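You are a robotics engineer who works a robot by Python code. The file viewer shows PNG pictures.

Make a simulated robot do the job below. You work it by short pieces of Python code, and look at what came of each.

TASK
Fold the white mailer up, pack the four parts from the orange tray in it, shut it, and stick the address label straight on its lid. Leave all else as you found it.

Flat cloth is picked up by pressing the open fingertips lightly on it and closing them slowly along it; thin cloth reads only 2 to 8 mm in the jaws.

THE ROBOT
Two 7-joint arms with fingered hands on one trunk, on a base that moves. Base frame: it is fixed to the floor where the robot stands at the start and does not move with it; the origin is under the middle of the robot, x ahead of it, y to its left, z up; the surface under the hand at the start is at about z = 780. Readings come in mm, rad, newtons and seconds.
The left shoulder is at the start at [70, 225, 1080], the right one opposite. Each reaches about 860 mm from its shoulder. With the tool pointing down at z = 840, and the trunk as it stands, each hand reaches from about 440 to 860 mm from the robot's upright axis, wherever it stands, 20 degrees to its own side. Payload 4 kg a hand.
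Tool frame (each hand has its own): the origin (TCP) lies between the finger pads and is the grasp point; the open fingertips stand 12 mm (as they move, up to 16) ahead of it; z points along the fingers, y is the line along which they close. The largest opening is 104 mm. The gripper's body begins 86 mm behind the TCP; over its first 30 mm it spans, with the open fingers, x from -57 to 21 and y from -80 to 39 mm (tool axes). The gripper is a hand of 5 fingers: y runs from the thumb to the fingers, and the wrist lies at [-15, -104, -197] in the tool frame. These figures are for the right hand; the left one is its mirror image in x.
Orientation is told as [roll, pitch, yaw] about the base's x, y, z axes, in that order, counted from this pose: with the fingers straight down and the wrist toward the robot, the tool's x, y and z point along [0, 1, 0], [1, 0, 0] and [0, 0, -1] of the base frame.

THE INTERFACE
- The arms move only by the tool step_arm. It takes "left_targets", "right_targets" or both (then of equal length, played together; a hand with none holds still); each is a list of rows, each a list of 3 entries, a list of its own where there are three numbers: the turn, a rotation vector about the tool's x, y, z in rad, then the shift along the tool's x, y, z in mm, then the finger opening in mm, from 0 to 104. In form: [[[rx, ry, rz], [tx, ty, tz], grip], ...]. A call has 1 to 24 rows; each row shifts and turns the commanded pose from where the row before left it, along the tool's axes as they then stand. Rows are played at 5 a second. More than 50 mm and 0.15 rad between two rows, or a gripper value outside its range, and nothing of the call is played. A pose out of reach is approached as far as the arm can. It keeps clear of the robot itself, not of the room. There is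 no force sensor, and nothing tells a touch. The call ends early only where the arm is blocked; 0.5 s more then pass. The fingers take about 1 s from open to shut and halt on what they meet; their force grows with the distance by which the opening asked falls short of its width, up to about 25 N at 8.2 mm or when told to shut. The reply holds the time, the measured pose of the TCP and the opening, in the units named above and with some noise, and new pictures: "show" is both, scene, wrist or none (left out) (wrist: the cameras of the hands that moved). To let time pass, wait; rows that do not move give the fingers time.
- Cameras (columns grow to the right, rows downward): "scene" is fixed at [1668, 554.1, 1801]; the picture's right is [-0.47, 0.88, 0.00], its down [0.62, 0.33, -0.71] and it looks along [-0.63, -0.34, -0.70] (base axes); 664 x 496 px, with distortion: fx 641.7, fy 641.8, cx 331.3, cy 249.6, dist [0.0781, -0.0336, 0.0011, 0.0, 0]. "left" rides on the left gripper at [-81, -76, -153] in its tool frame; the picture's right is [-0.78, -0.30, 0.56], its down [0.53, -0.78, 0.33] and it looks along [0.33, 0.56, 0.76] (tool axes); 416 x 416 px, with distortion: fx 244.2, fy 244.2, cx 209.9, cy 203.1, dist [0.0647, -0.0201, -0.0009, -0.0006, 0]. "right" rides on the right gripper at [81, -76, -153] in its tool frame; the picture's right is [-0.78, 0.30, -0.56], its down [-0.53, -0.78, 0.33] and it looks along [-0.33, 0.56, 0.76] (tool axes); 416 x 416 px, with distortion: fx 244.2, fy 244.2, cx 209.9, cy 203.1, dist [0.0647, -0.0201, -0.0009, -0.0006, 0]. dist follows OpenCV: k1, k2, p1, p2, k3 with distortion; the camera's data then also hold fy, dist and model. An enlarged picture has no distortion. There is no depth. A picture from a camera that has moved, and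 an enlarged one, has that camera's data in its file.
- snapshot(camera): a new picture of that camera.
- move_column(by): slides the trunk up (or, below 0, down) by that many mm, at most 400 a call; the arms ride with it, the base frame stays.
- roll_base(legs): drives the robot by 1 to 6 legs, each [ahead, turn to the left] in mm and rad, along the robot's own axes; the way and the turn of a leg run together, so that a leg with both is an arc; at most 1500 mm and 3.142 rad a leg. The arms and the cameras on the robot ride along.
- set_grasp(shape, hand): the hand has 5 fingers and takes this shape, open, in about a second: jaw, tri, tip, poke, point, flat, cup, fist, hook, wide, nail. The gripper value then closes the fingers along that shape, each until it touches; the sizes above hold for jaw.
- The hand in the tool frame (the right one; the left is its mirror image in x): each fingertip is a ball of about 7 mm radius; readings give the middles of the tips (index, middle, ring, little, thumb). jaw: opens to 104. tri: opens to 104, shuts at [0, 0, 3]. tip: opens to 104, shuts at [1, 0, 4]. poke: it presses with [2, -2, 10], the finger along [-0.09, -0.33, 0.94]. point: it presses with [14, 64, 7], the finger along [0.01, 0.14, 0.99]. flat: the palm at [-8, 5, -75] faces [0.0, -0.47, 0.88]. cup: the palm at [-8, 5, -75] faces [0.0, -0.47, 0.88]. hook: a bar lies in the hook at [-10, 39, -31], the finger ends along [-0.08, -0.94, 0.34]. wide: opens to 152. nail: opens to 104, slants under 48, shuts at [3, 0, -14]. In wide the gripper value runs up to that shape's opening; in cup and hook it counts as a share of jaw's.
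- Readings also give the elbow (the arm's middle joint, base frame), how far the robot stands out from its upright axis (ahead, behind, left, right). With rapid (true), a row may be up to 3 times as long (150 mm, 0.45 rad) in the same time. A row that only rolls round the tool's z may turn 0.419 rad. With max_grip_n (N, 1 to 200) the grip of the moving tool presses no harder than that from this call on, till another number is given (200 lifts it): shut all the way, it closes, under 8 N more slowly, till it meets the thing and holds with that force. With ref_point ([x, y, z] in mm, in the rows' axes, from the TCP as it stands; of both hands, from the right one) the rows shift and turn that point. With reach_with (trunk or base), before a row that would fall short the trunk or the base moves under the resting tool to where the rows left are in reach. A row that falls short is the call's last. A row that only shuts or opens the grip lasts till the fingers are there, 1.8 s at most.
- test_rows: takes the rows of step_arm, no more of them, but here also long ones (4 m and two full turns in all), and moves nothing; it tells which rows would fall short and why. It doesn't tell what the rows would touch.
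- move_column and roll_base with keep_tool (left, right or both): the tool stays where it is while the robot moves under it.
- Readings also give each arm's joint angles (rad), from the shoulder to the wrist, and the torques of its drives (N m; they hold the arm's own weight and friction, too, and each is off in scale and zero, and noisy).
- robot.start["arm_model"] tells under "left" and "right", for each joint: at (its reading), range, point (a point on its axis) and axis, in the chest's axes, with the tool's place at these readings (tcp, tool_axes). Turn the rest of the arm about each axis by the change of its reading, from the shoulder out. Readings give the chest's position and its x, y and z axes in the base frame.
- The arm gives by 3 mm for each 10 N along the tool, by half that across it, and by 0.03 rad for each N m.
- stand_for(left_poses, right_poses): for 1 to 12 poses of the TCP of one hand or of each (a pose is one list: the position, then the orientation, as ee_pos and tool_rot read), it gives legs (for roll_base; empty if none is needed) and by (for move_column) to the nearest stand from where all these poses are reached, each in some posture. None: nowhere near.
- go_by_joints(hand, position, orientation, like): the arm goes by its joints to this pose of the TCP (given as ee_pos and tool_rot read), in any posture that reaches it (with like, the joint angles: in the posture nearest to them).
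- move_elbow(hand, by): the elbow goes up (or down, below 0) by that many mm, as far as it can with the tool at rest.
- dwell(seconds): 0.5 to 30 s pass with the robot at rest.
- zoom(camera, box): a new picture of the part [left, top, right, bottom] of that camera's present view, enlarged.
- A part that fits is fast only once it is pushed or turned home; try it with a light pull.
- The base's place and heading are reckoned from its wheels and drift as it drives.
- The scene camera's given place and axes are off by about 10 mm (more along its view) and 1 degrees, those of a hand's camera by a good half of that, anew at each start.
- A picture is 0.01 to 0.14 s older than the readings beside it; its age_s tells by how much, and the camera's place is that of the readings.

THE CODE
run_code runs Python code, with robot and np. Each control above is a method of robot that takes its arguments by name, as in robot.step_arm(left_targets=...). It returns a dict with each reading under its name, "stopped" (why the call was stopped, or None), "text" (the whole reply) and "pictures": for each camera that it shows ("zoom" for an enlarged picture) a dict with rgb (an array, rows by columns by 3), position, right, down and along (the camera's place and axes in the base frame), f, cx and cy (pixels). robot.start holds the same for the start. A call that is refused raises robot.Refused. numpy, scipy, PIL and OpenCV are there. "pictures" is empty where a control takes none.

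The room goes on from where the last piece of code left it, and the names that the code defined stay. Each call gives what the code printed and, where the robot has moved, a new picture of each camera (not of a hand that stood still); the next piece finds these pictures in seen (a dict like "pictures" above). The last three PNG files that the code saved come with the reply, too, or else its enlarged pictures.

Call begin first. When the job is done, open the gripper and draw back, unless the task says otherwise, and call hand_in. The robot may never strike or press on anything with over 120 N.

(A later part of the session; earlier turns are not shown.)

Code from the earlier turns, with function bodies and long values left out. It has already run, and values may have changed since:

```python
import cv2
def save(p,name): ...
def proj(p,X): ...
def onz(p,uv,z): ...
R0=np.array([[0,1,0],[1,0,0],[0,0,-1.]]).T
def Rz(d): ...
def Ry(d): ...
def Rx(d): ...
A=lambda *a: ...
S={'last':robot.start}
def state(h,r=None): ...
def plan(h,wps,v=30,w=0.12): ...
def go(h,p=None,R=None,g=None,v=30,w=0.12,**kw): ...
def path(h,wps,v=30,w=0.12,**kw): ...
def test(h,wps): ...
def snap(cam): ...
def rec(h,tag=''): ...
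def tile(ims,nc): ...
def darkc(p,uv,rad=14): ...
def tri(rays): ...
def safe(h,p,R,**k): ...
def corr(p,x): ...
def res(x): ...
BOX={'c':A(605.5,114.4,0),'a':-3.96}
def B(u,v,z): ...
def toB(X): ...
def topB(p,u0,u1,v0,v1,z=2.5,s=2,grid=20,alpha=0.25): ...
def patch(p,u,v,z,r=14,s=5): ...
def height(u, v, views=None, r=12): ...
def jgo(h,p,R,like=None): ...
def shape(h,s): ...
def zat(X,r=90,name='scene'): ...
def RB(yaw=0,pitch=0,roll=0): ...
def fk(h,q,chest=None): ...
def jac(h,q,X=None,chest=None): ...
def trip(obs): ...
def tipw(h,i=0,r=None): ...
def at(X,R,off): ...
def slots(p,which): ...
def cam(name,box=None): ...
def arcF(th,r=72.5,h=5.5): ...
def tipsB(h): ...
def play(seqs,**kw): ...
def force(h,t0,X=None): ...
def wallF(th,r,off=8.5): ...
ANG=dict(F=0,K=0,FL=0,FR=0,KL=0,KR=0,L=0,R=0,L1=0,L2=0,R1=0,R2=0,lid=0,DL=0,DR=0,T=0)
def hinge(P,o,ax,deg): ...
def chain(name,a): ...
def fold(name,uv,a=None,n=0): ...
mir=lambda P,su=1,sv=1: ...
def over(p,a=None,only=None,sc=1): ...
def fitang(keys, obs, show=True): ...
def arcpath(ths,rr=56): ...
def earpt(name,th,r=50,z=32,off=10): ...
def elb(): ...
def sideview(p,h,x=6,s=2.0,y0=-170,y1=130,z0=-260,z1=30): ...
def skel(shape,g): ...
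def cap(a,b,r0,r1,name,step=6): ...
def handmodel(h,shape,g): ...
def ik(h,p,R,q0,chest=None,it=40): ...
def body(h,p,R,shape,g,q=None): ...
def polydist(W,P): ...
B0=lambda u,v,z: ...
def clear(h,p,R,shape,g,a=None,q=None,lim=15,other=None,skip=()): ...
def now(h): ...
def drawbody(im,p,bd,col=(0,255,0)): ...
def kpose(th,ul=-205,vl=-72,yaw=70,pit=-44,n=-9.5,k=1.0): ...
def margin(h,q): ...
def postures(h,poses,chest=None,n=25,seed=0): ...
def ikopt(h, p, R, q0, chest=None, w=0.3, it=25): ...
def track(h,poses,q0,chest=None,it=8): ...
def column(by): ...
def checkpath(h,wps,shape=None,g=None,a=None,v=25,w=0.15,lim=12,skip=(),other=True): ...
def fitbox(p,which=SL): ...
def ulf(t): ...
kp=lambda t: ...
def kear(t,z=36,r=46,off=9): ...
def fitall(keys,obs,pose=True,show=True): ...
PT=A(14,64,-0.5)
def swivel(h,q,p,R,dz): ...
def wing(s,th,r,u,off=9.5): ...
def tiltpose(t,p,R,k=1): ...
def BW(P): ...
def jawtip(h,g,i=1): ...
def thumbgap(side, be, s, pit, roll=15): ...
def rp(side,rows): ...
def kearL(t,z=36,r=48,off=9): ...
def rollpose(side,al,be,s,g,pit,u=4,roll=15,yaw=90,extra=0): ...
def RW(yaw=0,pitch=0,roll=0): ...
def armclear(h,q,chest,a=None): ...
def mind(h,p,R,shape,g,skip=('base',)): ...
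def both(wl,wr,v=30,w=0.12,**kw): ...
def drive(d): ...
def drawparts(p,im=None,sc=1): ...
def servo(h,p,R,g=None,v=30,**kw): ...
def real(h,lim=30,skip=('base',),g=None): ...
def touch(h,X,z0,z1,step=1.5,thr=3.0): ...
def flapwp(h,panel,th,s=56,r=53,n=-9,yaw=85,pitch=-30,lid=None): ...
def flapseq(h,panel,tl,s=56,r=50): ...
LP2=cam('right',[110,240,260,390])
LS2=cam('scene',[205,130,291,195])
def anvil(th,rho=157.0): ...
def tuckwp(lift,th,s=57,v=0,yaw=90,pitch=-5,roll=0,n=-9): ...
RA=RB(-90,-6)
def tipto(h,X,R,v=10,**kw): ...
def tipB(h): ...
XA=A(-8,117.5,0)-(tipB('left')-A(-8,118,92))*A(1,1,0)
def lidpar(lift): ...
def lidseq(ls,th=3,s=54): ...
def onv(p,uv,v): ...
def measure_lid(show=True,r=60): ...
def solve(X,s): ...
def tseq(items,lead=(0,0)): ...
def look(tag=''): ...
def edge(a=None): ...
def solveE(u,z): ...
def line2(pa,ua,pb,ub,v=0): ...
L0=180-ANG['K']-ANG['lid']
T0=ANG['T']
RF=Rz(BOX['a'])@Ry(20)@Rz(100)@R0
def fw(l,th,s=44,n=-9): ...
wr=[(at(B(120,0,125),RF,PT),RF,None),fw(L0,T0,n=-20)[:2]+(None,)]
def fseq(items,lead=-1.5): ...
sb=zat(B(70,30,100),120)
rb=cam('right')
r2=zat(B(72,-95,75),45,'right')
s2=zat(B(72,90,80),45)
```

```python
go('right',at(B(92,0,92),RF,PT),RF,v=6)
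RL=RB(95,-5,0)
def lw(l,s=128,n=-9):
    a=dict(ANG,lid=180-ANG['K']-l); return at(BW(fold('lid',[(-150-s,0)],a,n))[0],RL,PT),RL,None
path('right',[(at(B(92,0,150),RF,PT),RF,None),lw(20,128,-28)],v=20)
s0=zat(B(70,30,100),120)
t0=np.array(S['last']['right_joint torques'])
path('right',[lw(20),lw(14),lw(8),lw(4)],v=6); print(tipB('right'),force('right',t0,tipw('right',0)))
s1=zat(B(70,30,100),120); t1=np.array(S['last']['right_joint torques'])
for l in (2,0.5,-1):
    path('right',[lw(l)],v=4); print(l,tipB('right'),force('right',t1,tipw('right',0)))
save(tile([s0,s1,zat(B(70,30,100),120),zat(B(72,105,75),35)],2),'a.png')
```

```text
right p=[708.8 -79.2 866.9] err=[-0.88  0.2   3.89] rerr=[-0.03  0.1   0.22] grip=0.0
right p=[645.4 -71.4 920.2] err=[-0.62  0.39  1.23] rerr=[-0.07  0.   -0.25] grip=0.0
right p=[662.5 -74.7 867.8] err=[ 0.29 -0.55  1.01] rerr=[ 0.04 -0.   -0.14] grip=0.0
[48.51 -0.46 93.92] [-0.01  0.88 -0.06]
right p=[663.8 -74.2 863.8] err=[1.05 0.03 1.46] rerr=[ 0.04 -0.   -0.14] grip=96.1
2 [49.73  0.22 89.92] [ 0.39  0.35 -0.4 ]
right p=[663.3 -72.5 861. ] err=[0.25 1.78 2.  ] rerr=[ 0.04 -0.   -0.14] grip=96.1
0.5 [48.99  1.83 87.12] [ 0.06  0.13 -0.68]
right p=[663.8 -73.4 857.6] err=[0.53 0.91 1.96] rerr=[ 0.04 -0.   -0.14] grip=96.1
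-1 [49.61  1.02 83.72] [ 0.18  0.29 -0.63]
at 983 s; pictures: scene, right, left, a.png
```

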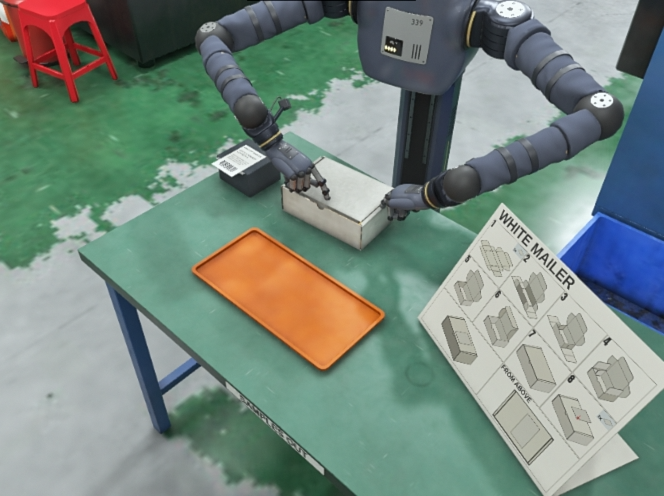

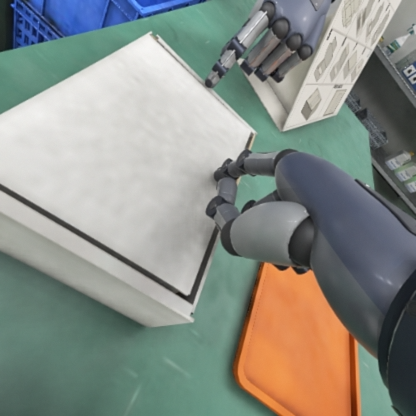

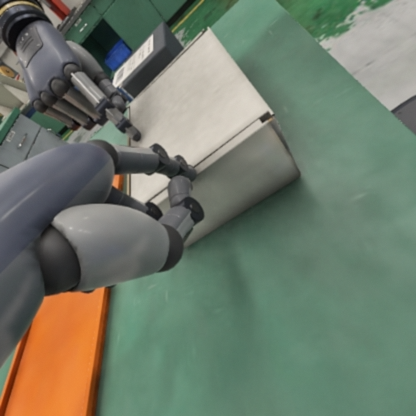

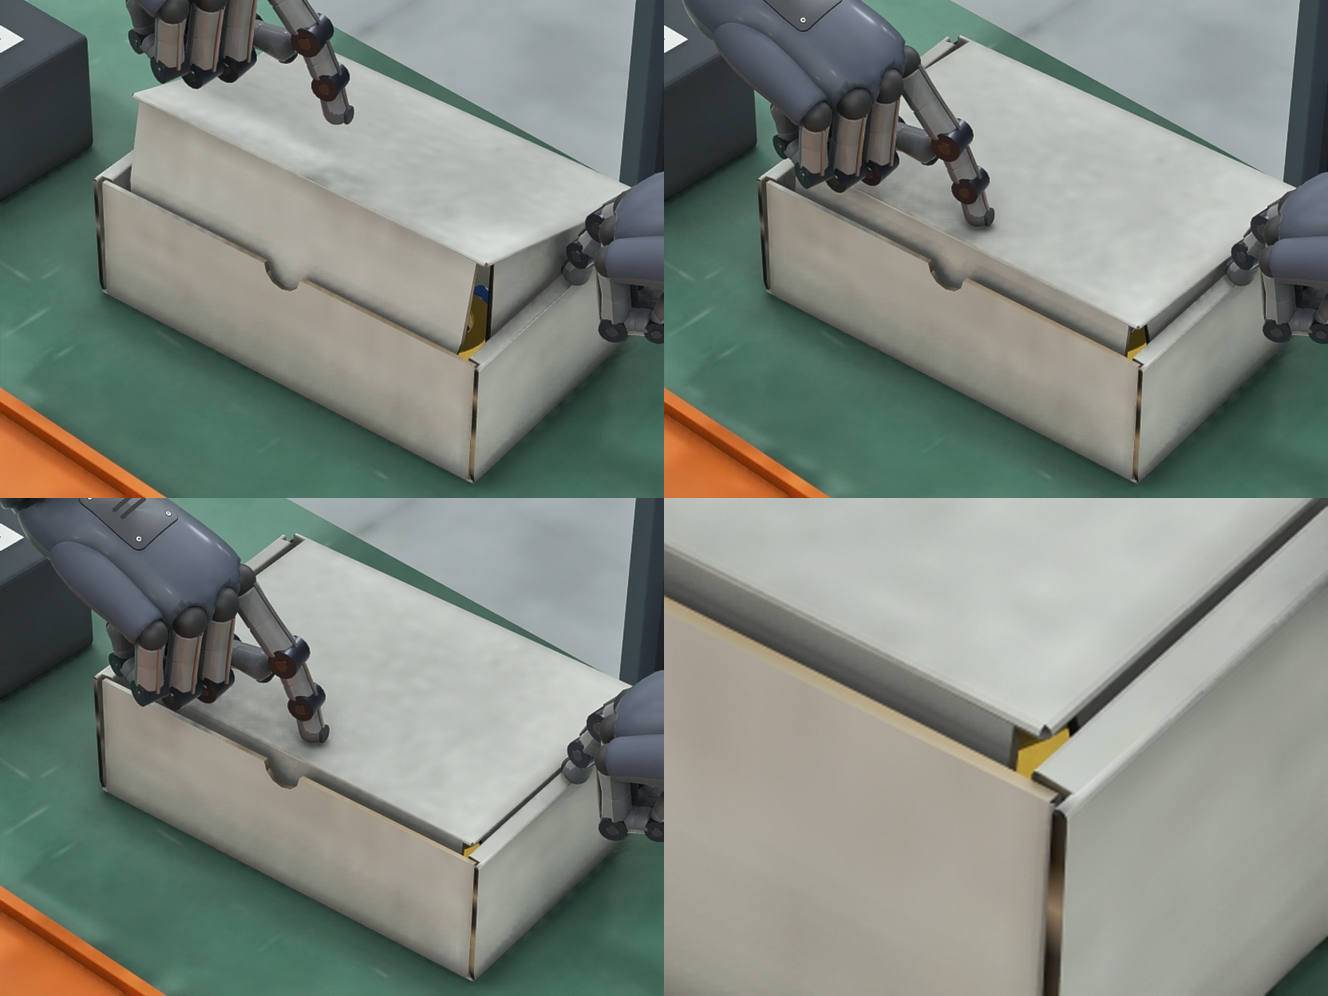

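```python
for l in (-2,-3,-4,-5):
    path('right',[lw(l)],v=4); f=force('right',t1,tipw('right',0)); print(l,tipB('right'),f)
    if f[2]>3: break
robot.dwell(seconds=20)
save(tile([zat(B(0,0,70),140),zat(B(72,105,75),35),zat(B(-76,-105,75),35),cam('left',[200,60,320,180])],2),'a.png')
```

```text
right p=[664.  -73.3 855.9] err=[0.63 1.02 2.49] rerr=[ 0.04 -0.   -0.25] grip=0.0
-2 [49.92  1.18 82.02] [ 0.84 -0.78  0.3 ]
right p=[664.  -72.3 853. ] err=[0.57 2.03 1.83] rerr=[ 0.04 -0.   -0.14] grip=0.0
-3 [49.65  2.13 79.12] [ 0.13 -0.51 -0.17]
right p=[662.7 -72.9 853.1] err=[-0.75  1.43  4.17] rerr=[ 0.04 -0.   -0.25] grip=0.0
-4 [48.58  1.39 79.22] [ 1.04  0.52 -0.76]
right p=[664.3 -73.9 851. ] err=[0.87 0.43 4.31] rerr=[ 0.27 -0.02 -0.14] grip=0.0
-5 [50.18  0.57 77.38] [0.96 0.45 1.11]
at 1006 s; pictures: scene, right, left, a.png
```

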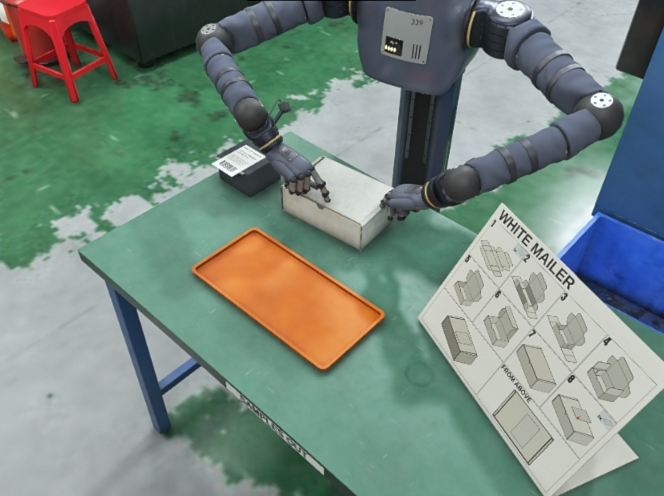

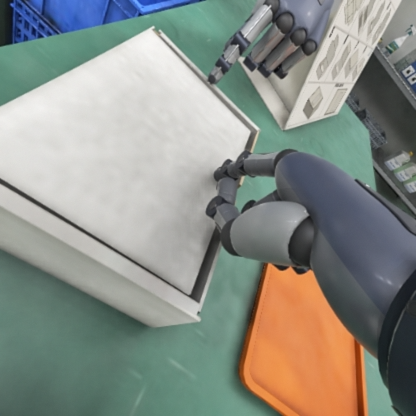

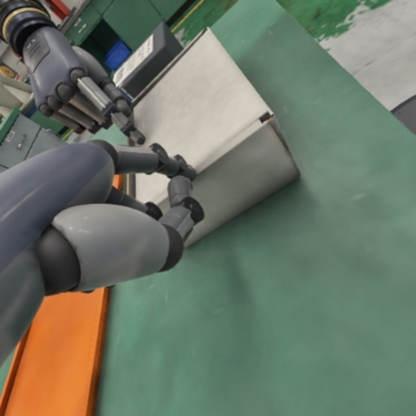

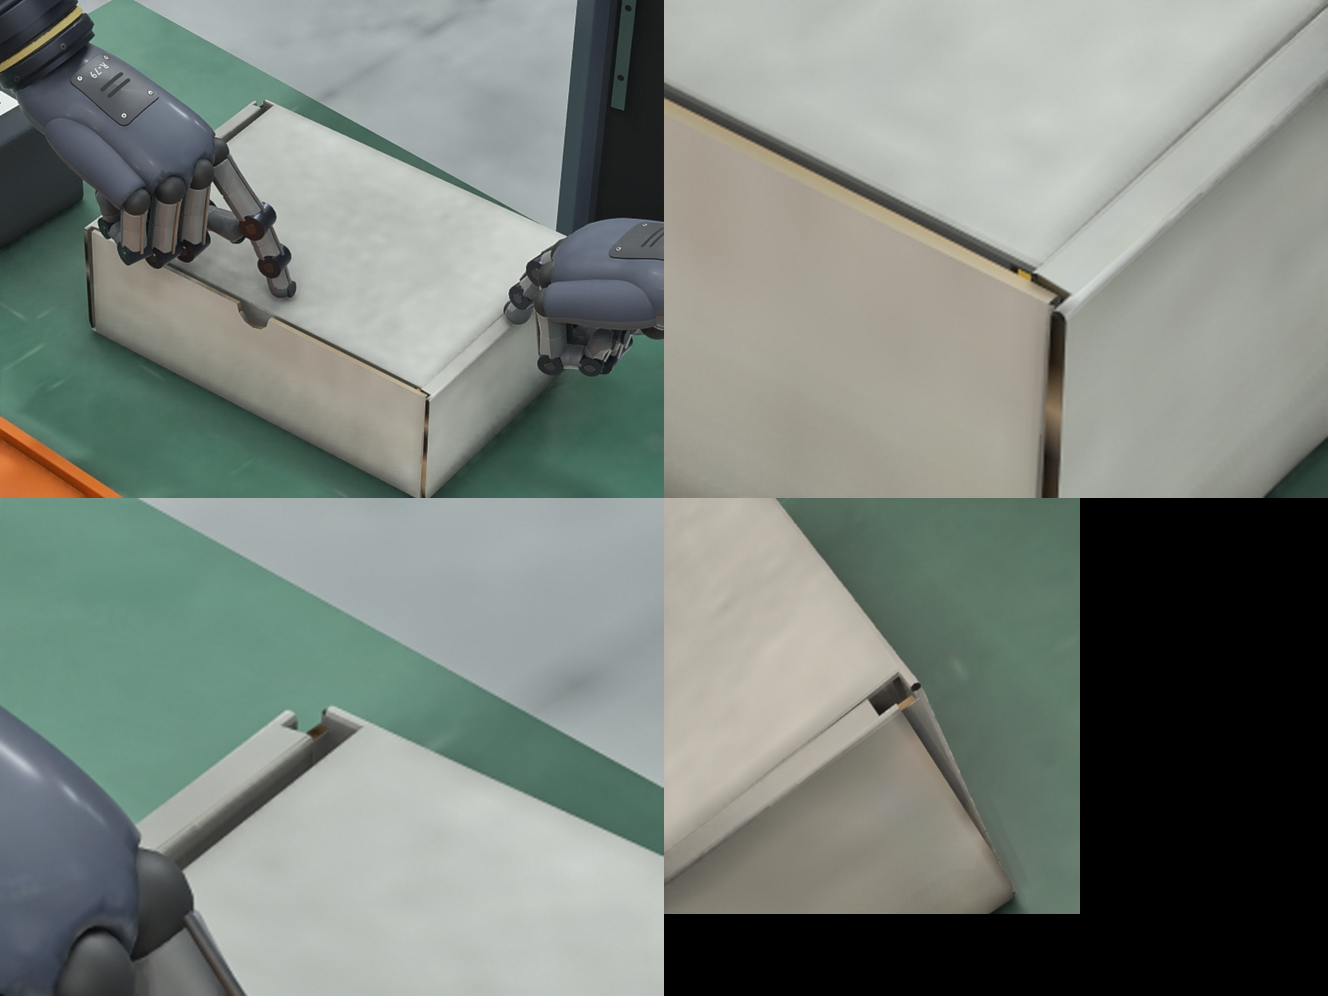

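```python
path('right',[lw(-1),lw(4),lw(4,128,-45)],v=6)
a0=zat(B(72,105,75),35); robot.dwell(seconds=8)
a1=zat(B(72,105,75),35); sb=zat(B(0,0,70),140)
print(onv(a0,[(380,230)],107.5))
save(tile([a0,a1,sb,cam('right')],2),'a.png')
```

```text
right p=[659.9 -74.1 904.5] err=[ 0.18 -0.31  1.8 ] rerr=[-0.08 -0.11 -0.2 ] grip=0.0
[[ 65.  107.5  77.1]]
at 1016 s; pictures: scene, right, a.png
```

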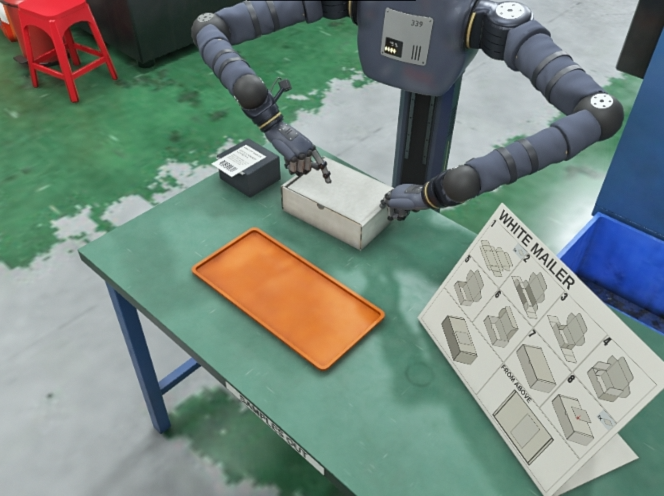

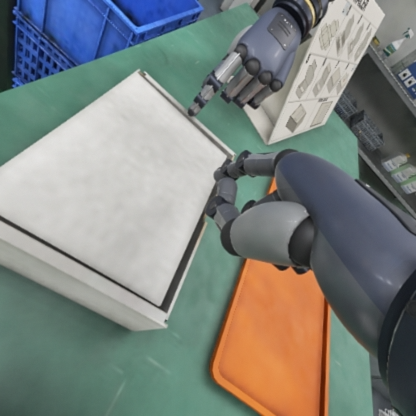

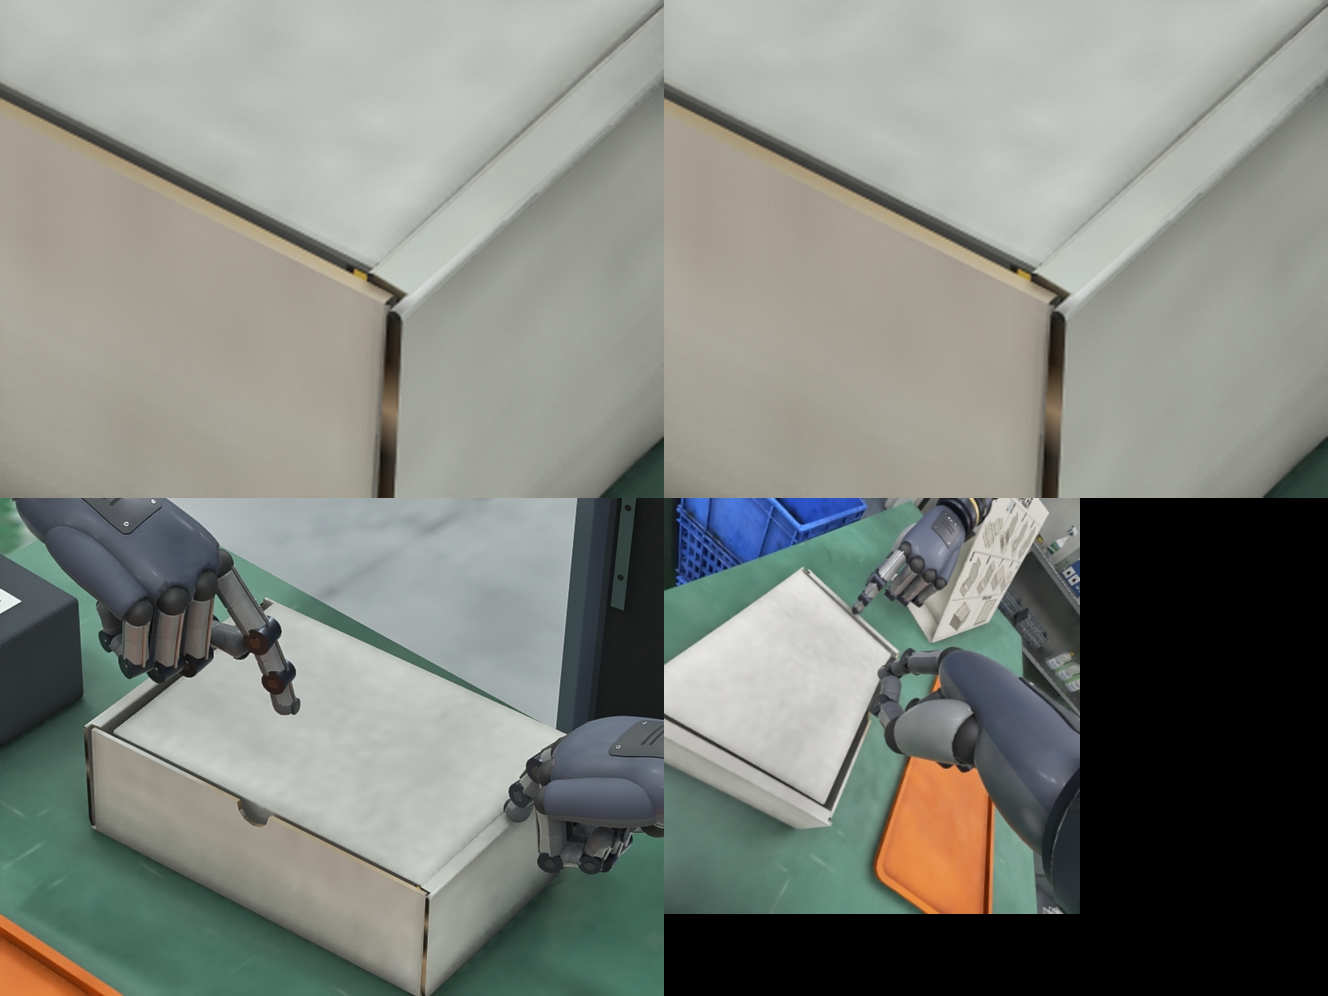

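```python
ANG.update(K=86,lid=96.5,T=84)
RK=RB(95,-8,-10)
wr=[(at(B(-60,0,125),RK,PT),RK,None),(at(B(-104,0,110),RK,PT),RK,None),(at(B(-102,0,67),RK,PT),RK,None)]
checkpath('right',wr,lim=12)
```

```text
9/9 [-83. -62.  60.] K:mid2=9 lid:mid2=9
  end q [ 1.04  0.95 -1.5   2.34  1.03 -0.72 -0.14] elbow [ 412.57 -482.71 1043.81]
   every row is in reach
at 1016 s; pictures: scene
```

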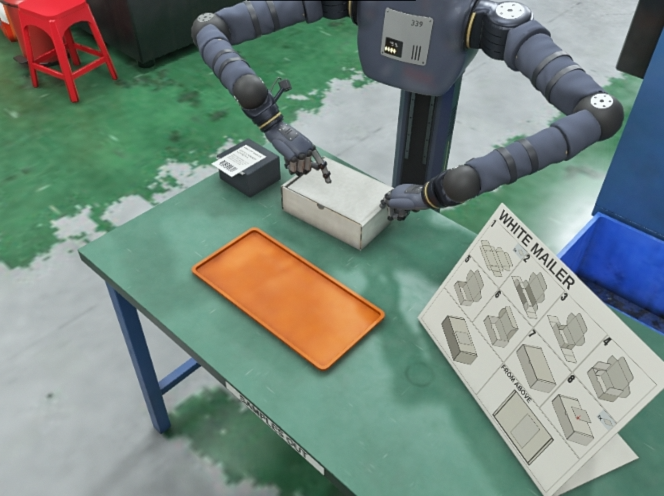

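```python
path('right',wr,v=18); print(tipB('right')); real('right',15)
tipto('right',B(-96,0,67),RK,v=4); t0=np.array(S['last']['right_joint torques']); b0=cam('left',[230,80,310,160])
for u in (-92,-89,-86,-84,-82,-80):
    tipto('right',B(u,0,67),RK,v=4); f=force('right',t0,tipw('right',0)); print(u,tipB('right'),f)
    if -f[0]>5: break
robot.dwell(seconds=15)
save(tile([b0,cam('left',[230,80,310,160]),zat(B(72,105,75),35),cam('right')],2),'a.png')
```

```text
right p=[514.5 -51.3 842.5] err=[0.84 1.15 2.49] rerr=[ 0.03  0.14 -0.23] grip=0.0
[-101.06    1.34   69.55]
  clear: K:idx3=11 lid:idx3=11 elbow [412.9, -481.3, 1052.4]
right p=[520.  -52.6 843. ] err=[0.41 0.72 2.99] rerr=[ 0.03  0.14 -0.23] grip=0.0
right p=[522.3 -52.5 841.9] err=[-1.25  1.39  1.89] rerr=[-0.09  0.09 -0.24] grip=0.0
-92 [-93.17   1.29  68.8 ] [-0.25 -0.58  0.36]
right p=[526.  -53.4 842.2] err=[-0.52  0.93  2.19] rerr=[-0.08  0.15 -0.17] grip=0.0
-89 [-89.44   0.91  69.12] [-1.73  0.06 -0.39]
right p=[528.3 -52.9 842.3] err=[-1.19  1.86  2.29] rerr=[0.03 0.14 0.17] grip=0.0
-86 [-87.61   1.61  69.35] [-2.54  1.25 -0.7 ]
right p=[529.4 -53.5 842.4] err=[-2.07  1.55  2.39] rerr=[-0.08  0.26  0.19] grip=0.0
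-84 [-86.44   1.18  69.35] [-3.29  0.45 -0.27]
right p=[531.7 -54.7 841.9] err=[-1.75  0.64  1.89] rerr=[-0.08  0.26  0.3 ] grip=96.0
-82 [-84.12   0.29  68.85] [-4.25  1.04 -0.6 ]
right p=[532.1 -54.8 841.3] err=[-3.33  0.82  1.29] rerr=[0.03 0.2  0.52] grip=0.0
-80 [-83.95   0.16  68.36] [-5.53  2.26 -0.95]
at 1038 s; pictures: scene, right, left, a.png
```

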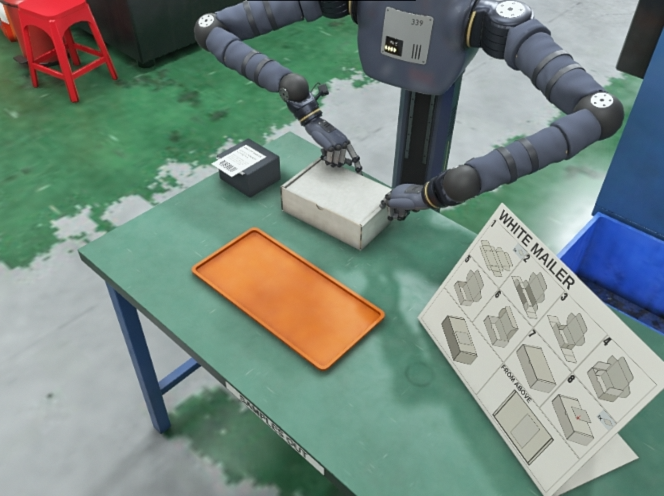

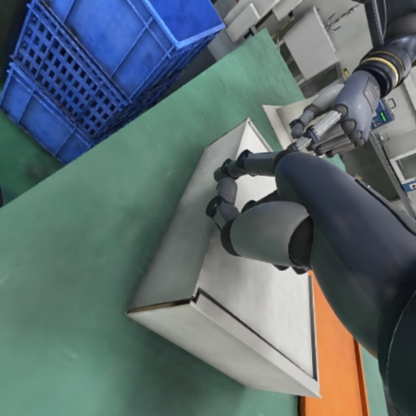

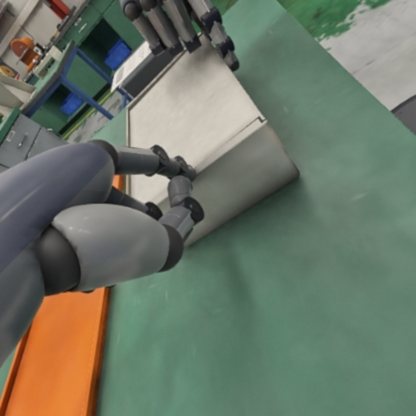

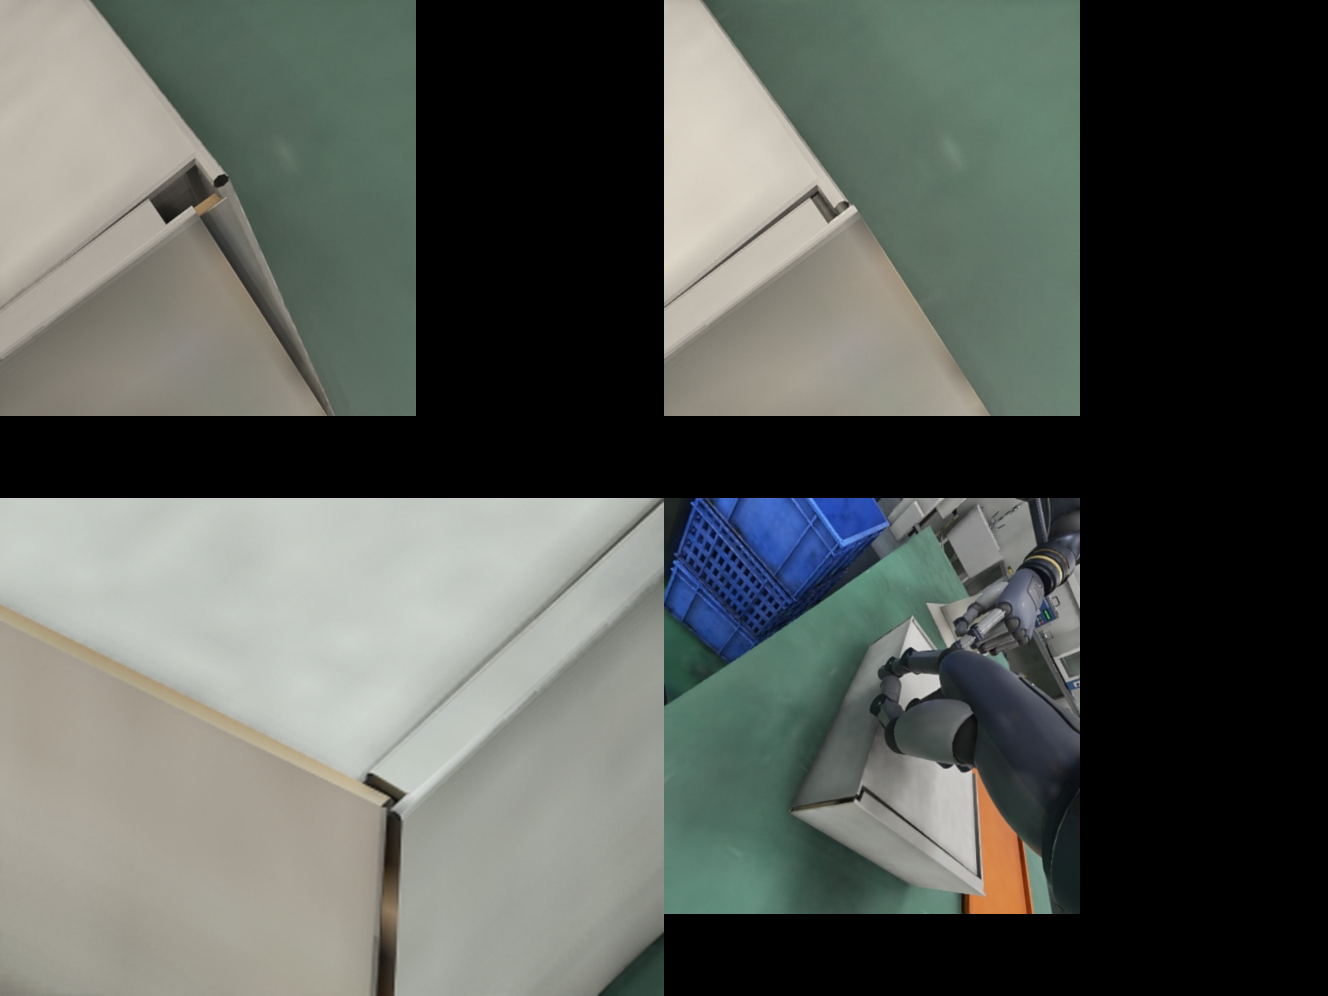

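```python
robot.dwell(seconds=30)
tipto('right',B(-100,0,68),RK,v=4); robot.dwell(seconds=3)
b1=cam('left',[230,80,310,160]); c1=zat(B(72,105,75),35)
path('right',[(at(B(-102,0,115),RK,PT),RK,None),(at(B(-20,-90,170),RB(95,-8),PT),RB(95,-8),None)],v=20)
tipto('left',B(XA[0],XA[1],90),RA,v=5); tipto('left',B(0,150,150),RA,v=20); robot.dwell(seconds=5)
sb=zat(B(0,0,60),140)
save(tile([b1,c1,sb,zat(B(72,105,75),35)],2),'a.png')
```

```text
right p=[516.6 -53.8 842.6] err=[ 0.97 -1.06  1.59] rerr=[-0.15 -0.02  0.03] grip=0.2
right p=[ 582.1 -153.3  944.4] err=[ 0.13 -0.3   3.8 ] rerr=[ 0.07 -0.23  0.12] grip=0.2
left p=[635.9 177.3 862.6] err=[-0.66  0.93 -0.21] rerr=[0.05 0.05 0.02] grip=95.9
left p=[651.4 205.8 921.3] err=[ 2.36 -0.73 -1.51] rerr=[0.05 0.05 0.02] grip=0.1
at 1083 s; pictures: scene, right, left, a.png
```

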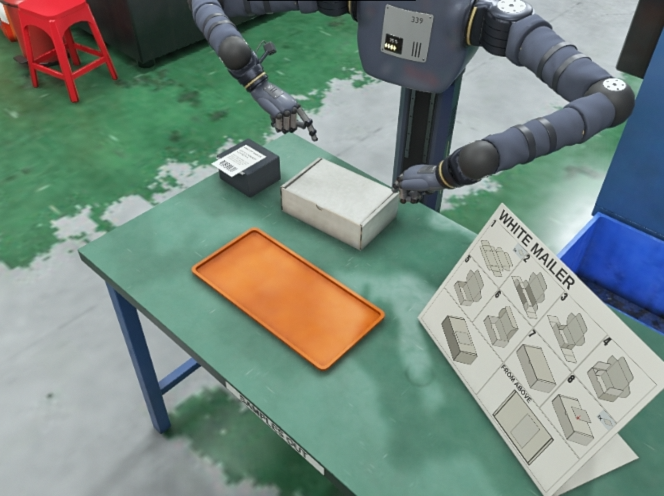

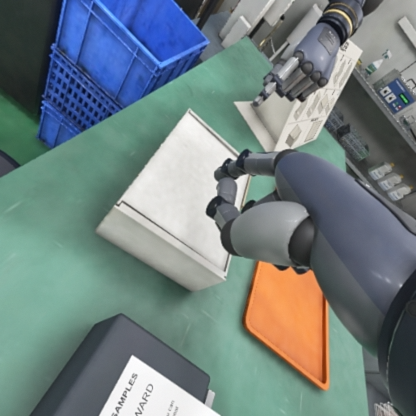

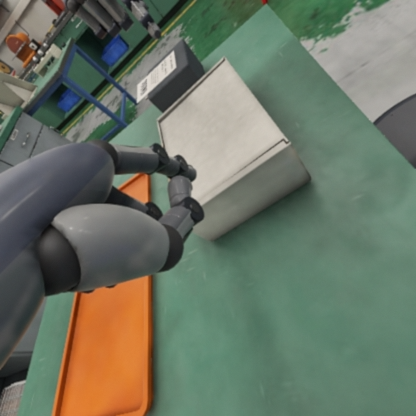

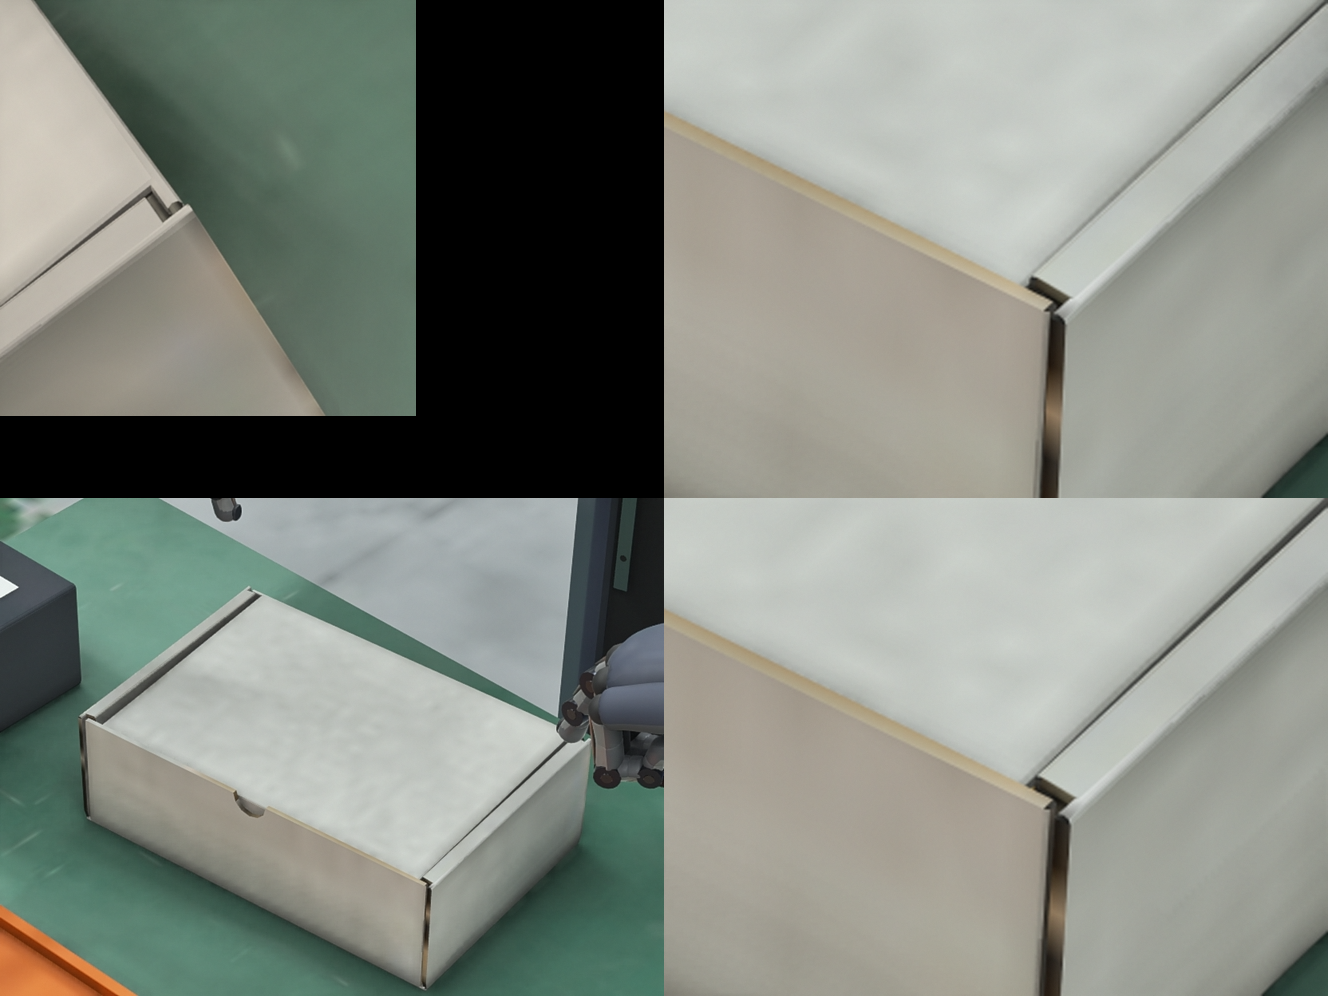

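```python
c1=cam('scene',[470,360,590,450]); c2=cam('scene',[535,365,645,448]); c3=cam('scene',[470,385,580,468])
save(tile([c3,c2],2),'a.png')
LS=[(717-664,259),(980-664,114),(1133-664,204),(871-664,357)]; LR=[(323,396),(52,247),(149,52),(360,193)]
for a,b in zip(LS,LR): print(trip([(LS2,a),(LP2,b)]))
```

```text
(array([ 671.78, -330.81,  857.28]), array([ 113.97, -314.85,   77.28]), array([1.05, 1.05]))
(array([ 561.78, -302.91,  856.97]), array([   1.1 , -303.1 ,   76.97]), array([1.32, 1.32]))
(array([ 580.22, -229.72,  856.55]), array([   8.8 , -228.02,   76.55]), array([1.66, 1.66]))
(array([ 689.98, -257.46,  856.49]), array([ 121.41, -239.64,   76.49]), array([1.42, 1.42]))
at 1083 s; pictures: a.png
```

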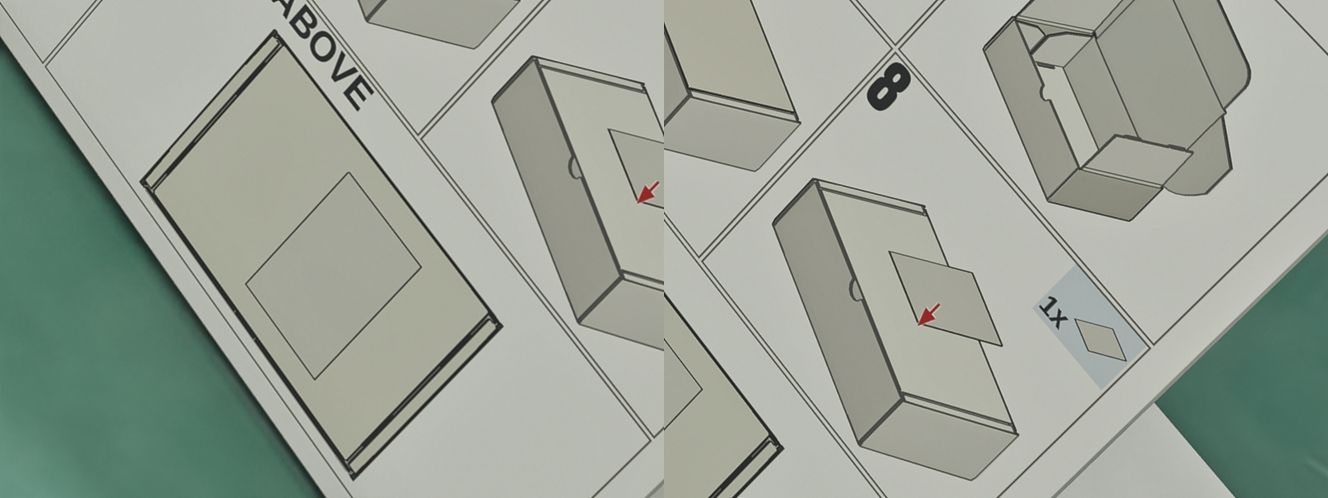

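```python
src=np.float32([(276,31),(502,326),(354,479),(141,181)]); dst=np.float32([(-78,-121),(-78,121),(78,121),(78,-121)])
H=cv2.getPerspectiveTransform(src,dst)
L=cv2.perspectiveTransform(np.float32([[(349,172),(421,267),(315,380),(246,284)]]),H)[0]; print(L.round(1),L.mean(0))
S_=np.array([[0,3,400],[3,0,270],[0,0,1]],float)
save(cv2.warpPerspective(c3['rgb'],S_@H,(800,540)),'a.png')
d1=cam('scene',[212,140,272,185]); save(d1,'b.png')
for nm,uv in (('peel L',(752-664,216)),('peel L2',(770-664,205)),('peel R',(953-664,342)),('peel R2',(970-664,331))): print(nm,onz(LS2,[uv],855))
print(trip([(LS2,(752-664,216)),(LP2,(260,407))]),trip([(LS2,(953-664,342)),(LP2,(323,139))]))
```

```text
[[-57.  -18.7]
 [-57.   58.3]
 [ 58.1  58.9]
 [ 57.9 -18.3]] [ 0.5  20.04]
peel L [[ 644.26 -335.99  855.  ]]
peel L2 [[ 636.32 -334.47  855.  ]]
peel R [[ 668.64 -239.02  855.  ]]
peel R2 [[ 661.16 -237.58  855.  ]]
(array([ 645.68, -336.1 ,  856.17]), array([  88.91, -323.85,   76.17]), array([1.09, 1.09])) (array([ 669.62, -239.61,  855.44]), array([  98.69, -224.91,   75.44]), array([1.07, 1.07]))
at 1083 s; pictures: a.png, b.png
```

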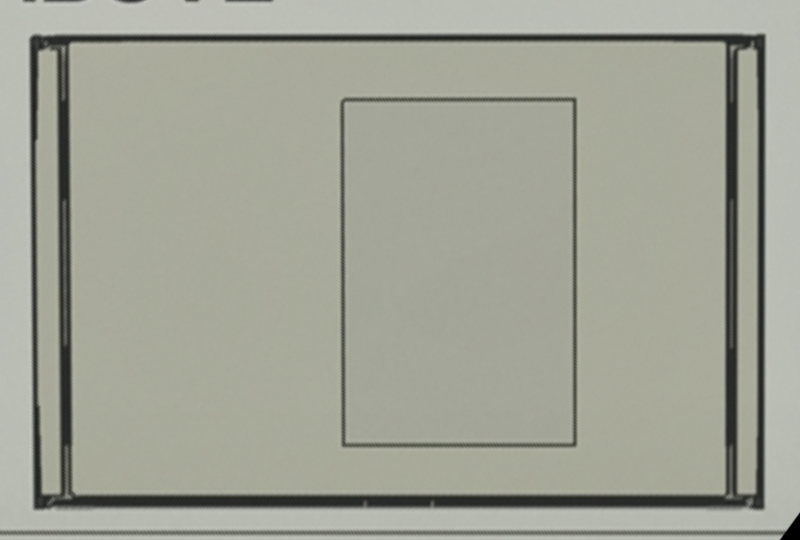

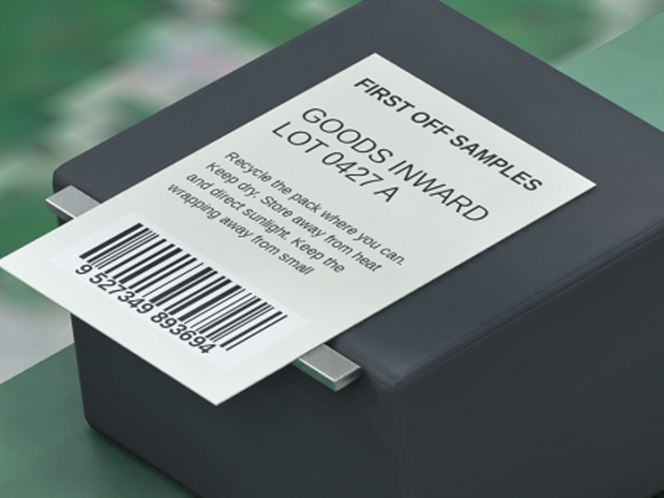

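```python
ANG.update(K=90.5,lid=91.5,T=89)
LAB=dict(c=A(625.9,-280.2,856.8),a=-14.2)
def LB(a,b,z=0): return LAB['c']+Rz(LAB['a'])@A(a,b,z)
RQ=RW(75,-8)
print(clear('right',at(LB(50,28,7.5),RQ,PT),RQ,'point',0,None,None,15))
wr=[(at(LB(50,40,70),RQ,PT),RQ,None),(at(LB(50,28,20),RQ,PT),RQ,None)]
checkpath('right',wr,lim=10); path('right',wr,v=18)
off=servo('right',at(LB(50,28,13),RQ,PT),RQ,v=6)
t0=np.array(S['last']['right_joint torques']); ims=[cam('scene',[210,140,270,185])]
for z in (8,5.5,3):
    go('right',at(LB(50,28,z),RQ,PT)+off,v=3); f=force('right',t0,tipw('right',0)); print(z,tipw('right',0)-LB(50,28,0),f); ims.append(cam('scene',[210,140,270,185]))
    if f[2]>2.5: break
go('right',at(LB(50,28,20),RQ,PT)+off,v=4)
save(tile(ims,2),'a.png'); save(cam('scene',[210,140,270,185]),'b.png')
```

```text
block:idx3=24
  end q [ 1.05  1.19 -1.2   1.49  2.15 -1.1  -1.27] elbow [ 358.27 -523.9  1093.4 ]
   every row is in reach
right p=[ 677.6 -331.2  870.3] err=[-0.78 -1.11  2.9 ] rerr=[-0.03  0.01  0.17] grip=0.2
right p=[ 677.7 -330.5  863.9] err=[-0.68 -0.41  3.5 ] rerr=[-0.03  0.01  0.17] grip=0.2
right p=[ 678.3 -330.8  860.7] err=[-0.76 -1.11  3.8 ] rerr=[-0.09  0.02  0.17] grip=0.2
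right p=[ 679.4 -329.   856.1] err=[0.34 0.69 4.2 ] rerr=[-0.03  0.01  0.17] grip=0.2
8 [ 0.27 -0.6   7.81] [0.1  0.11 0.09]
right p=[ 678.9 -329.   853.2] err=[-0.16  0.69  3.8 ] rerr=[-0.03  0.01  0.17] grip=0.2
5.5 [-0.23 -0.6   4.91] [ 0.34  0.37 -0.16]
right p=[ 678.2 -331.2  852.2] err=[-0.86 -1.51  5.3 ] rerr=[ 0.08 -0.02  0.17] grip=0.2
3 [-0.19 -1.2   5.19] [ 0.64 -0.16  1.91]
right p=[ 679.4 -330.2  866. ] err=[ 0.34 -0.51  2.1 ] rerr=[-0.03  0.01  0.17] grip=95.9
at 1092 s; pictures: scene, right, a.png, b.png
```

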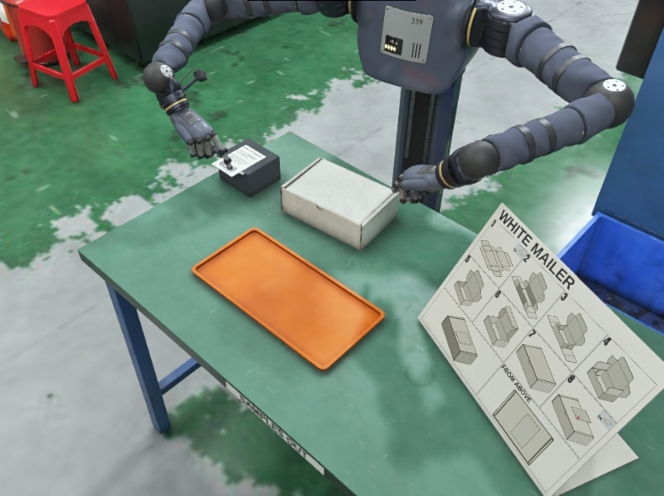

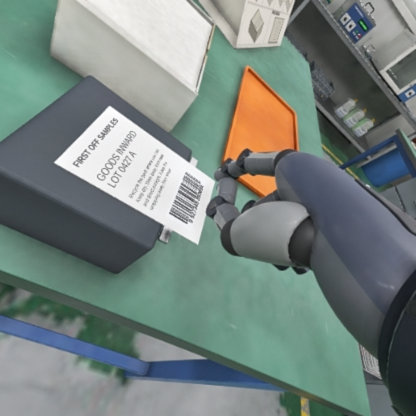

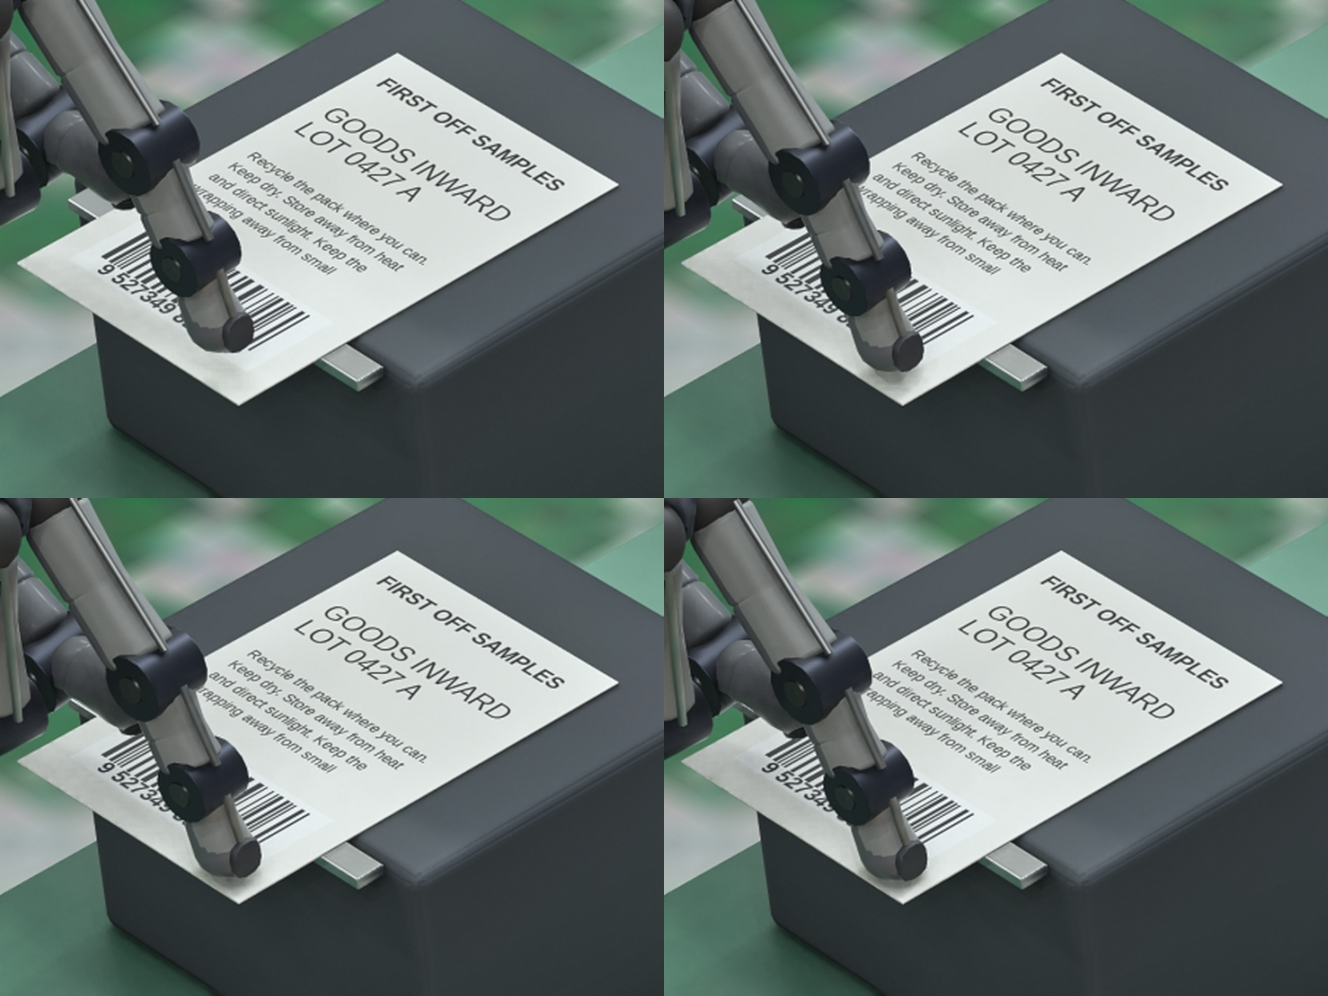

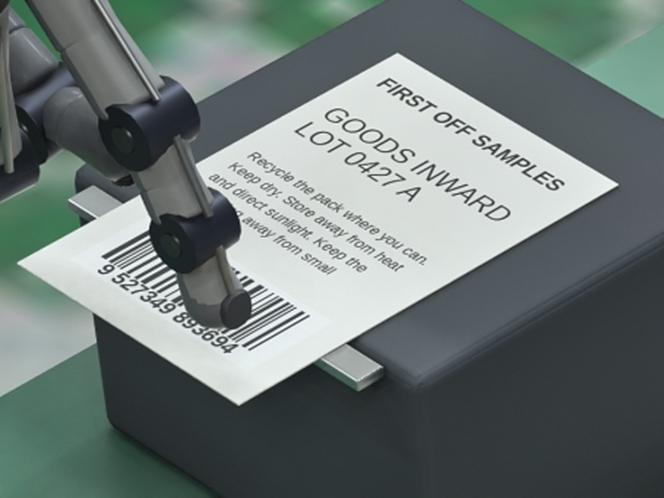

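```python
go('right',at(LB(50,28,70),RQ,PT),v=20)
shape('right','tip')
RG=RW(LAB['a']+90)
LAB['c'][2]=854.8
wr=[(LB(46.5,0,60),RG,94),(LB(46.5,0,25),RG,94)]
checkpath('right',wr,lim=10,skip=('block',)); path('right',wr,v=15)
def tipsL(n=4):
    o=[]
    for _ in range(n):
        S['last']=robot.dwell(seconds=0.5); o.append([(tipw('right',i)-LAB['c'])@Rz(LAB['a']) for i in (0,4)])
    return np.mean(o,0).round(1)
print(tipsL().tolist())
pr=cam('right'); pz=cam('right',[60,130,260,330])
def drawlab(p,sc=1,c=None,a=None):
    im=cv2.resize(p['rgb'],None,fx=sc,fy=sc,interpolation=cv2.INTER_CUBIC)
    P=np.array([LB(x*56.7,y*37.8) for x,y in((1,1),(1,-1),(-1,-1),(-1,1))])
    cv2.polylines(im,[((proj(p,P)*sc+(sc-1)/2)*16).round().astype(np.int32)],True,(255,0,0),1,cv2.LINE_AA,4); return im
save(tile([drawlab(pr,2),drawlab(pz,2)],2),'a.png')
```

```text
right p=[ 678.9 -329.5  922.1] err=[0.52 0.59 4.7 ] rerr=[-0.09  0.02  0.17] grip=95.9
tip 99.7 [[0.6, 57.8, 2.2], [-9.2, -5.1, -47.8], [-25.2, -7.6, -56.5], [-35.6, -9.3, -62.3], [1.6, -55.3, 3.0]]
  end q [ 1.2   1.16 -1.33  1.64  1.95 -1.09 -1.01] elbow [ 376.1  -519.37 1106.65]
   every row is in reach
right p=[ 671.3 -291.1  883.1] err=[0.32 0.51 3.3 ] rerr=[-0.08  0.14 -0.11] grip=92.7
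[[46.3, 53.6, 23.3], [46.4, -55.3, 25.0]]
at 1097 s; pictures: scene, right, a.png
```

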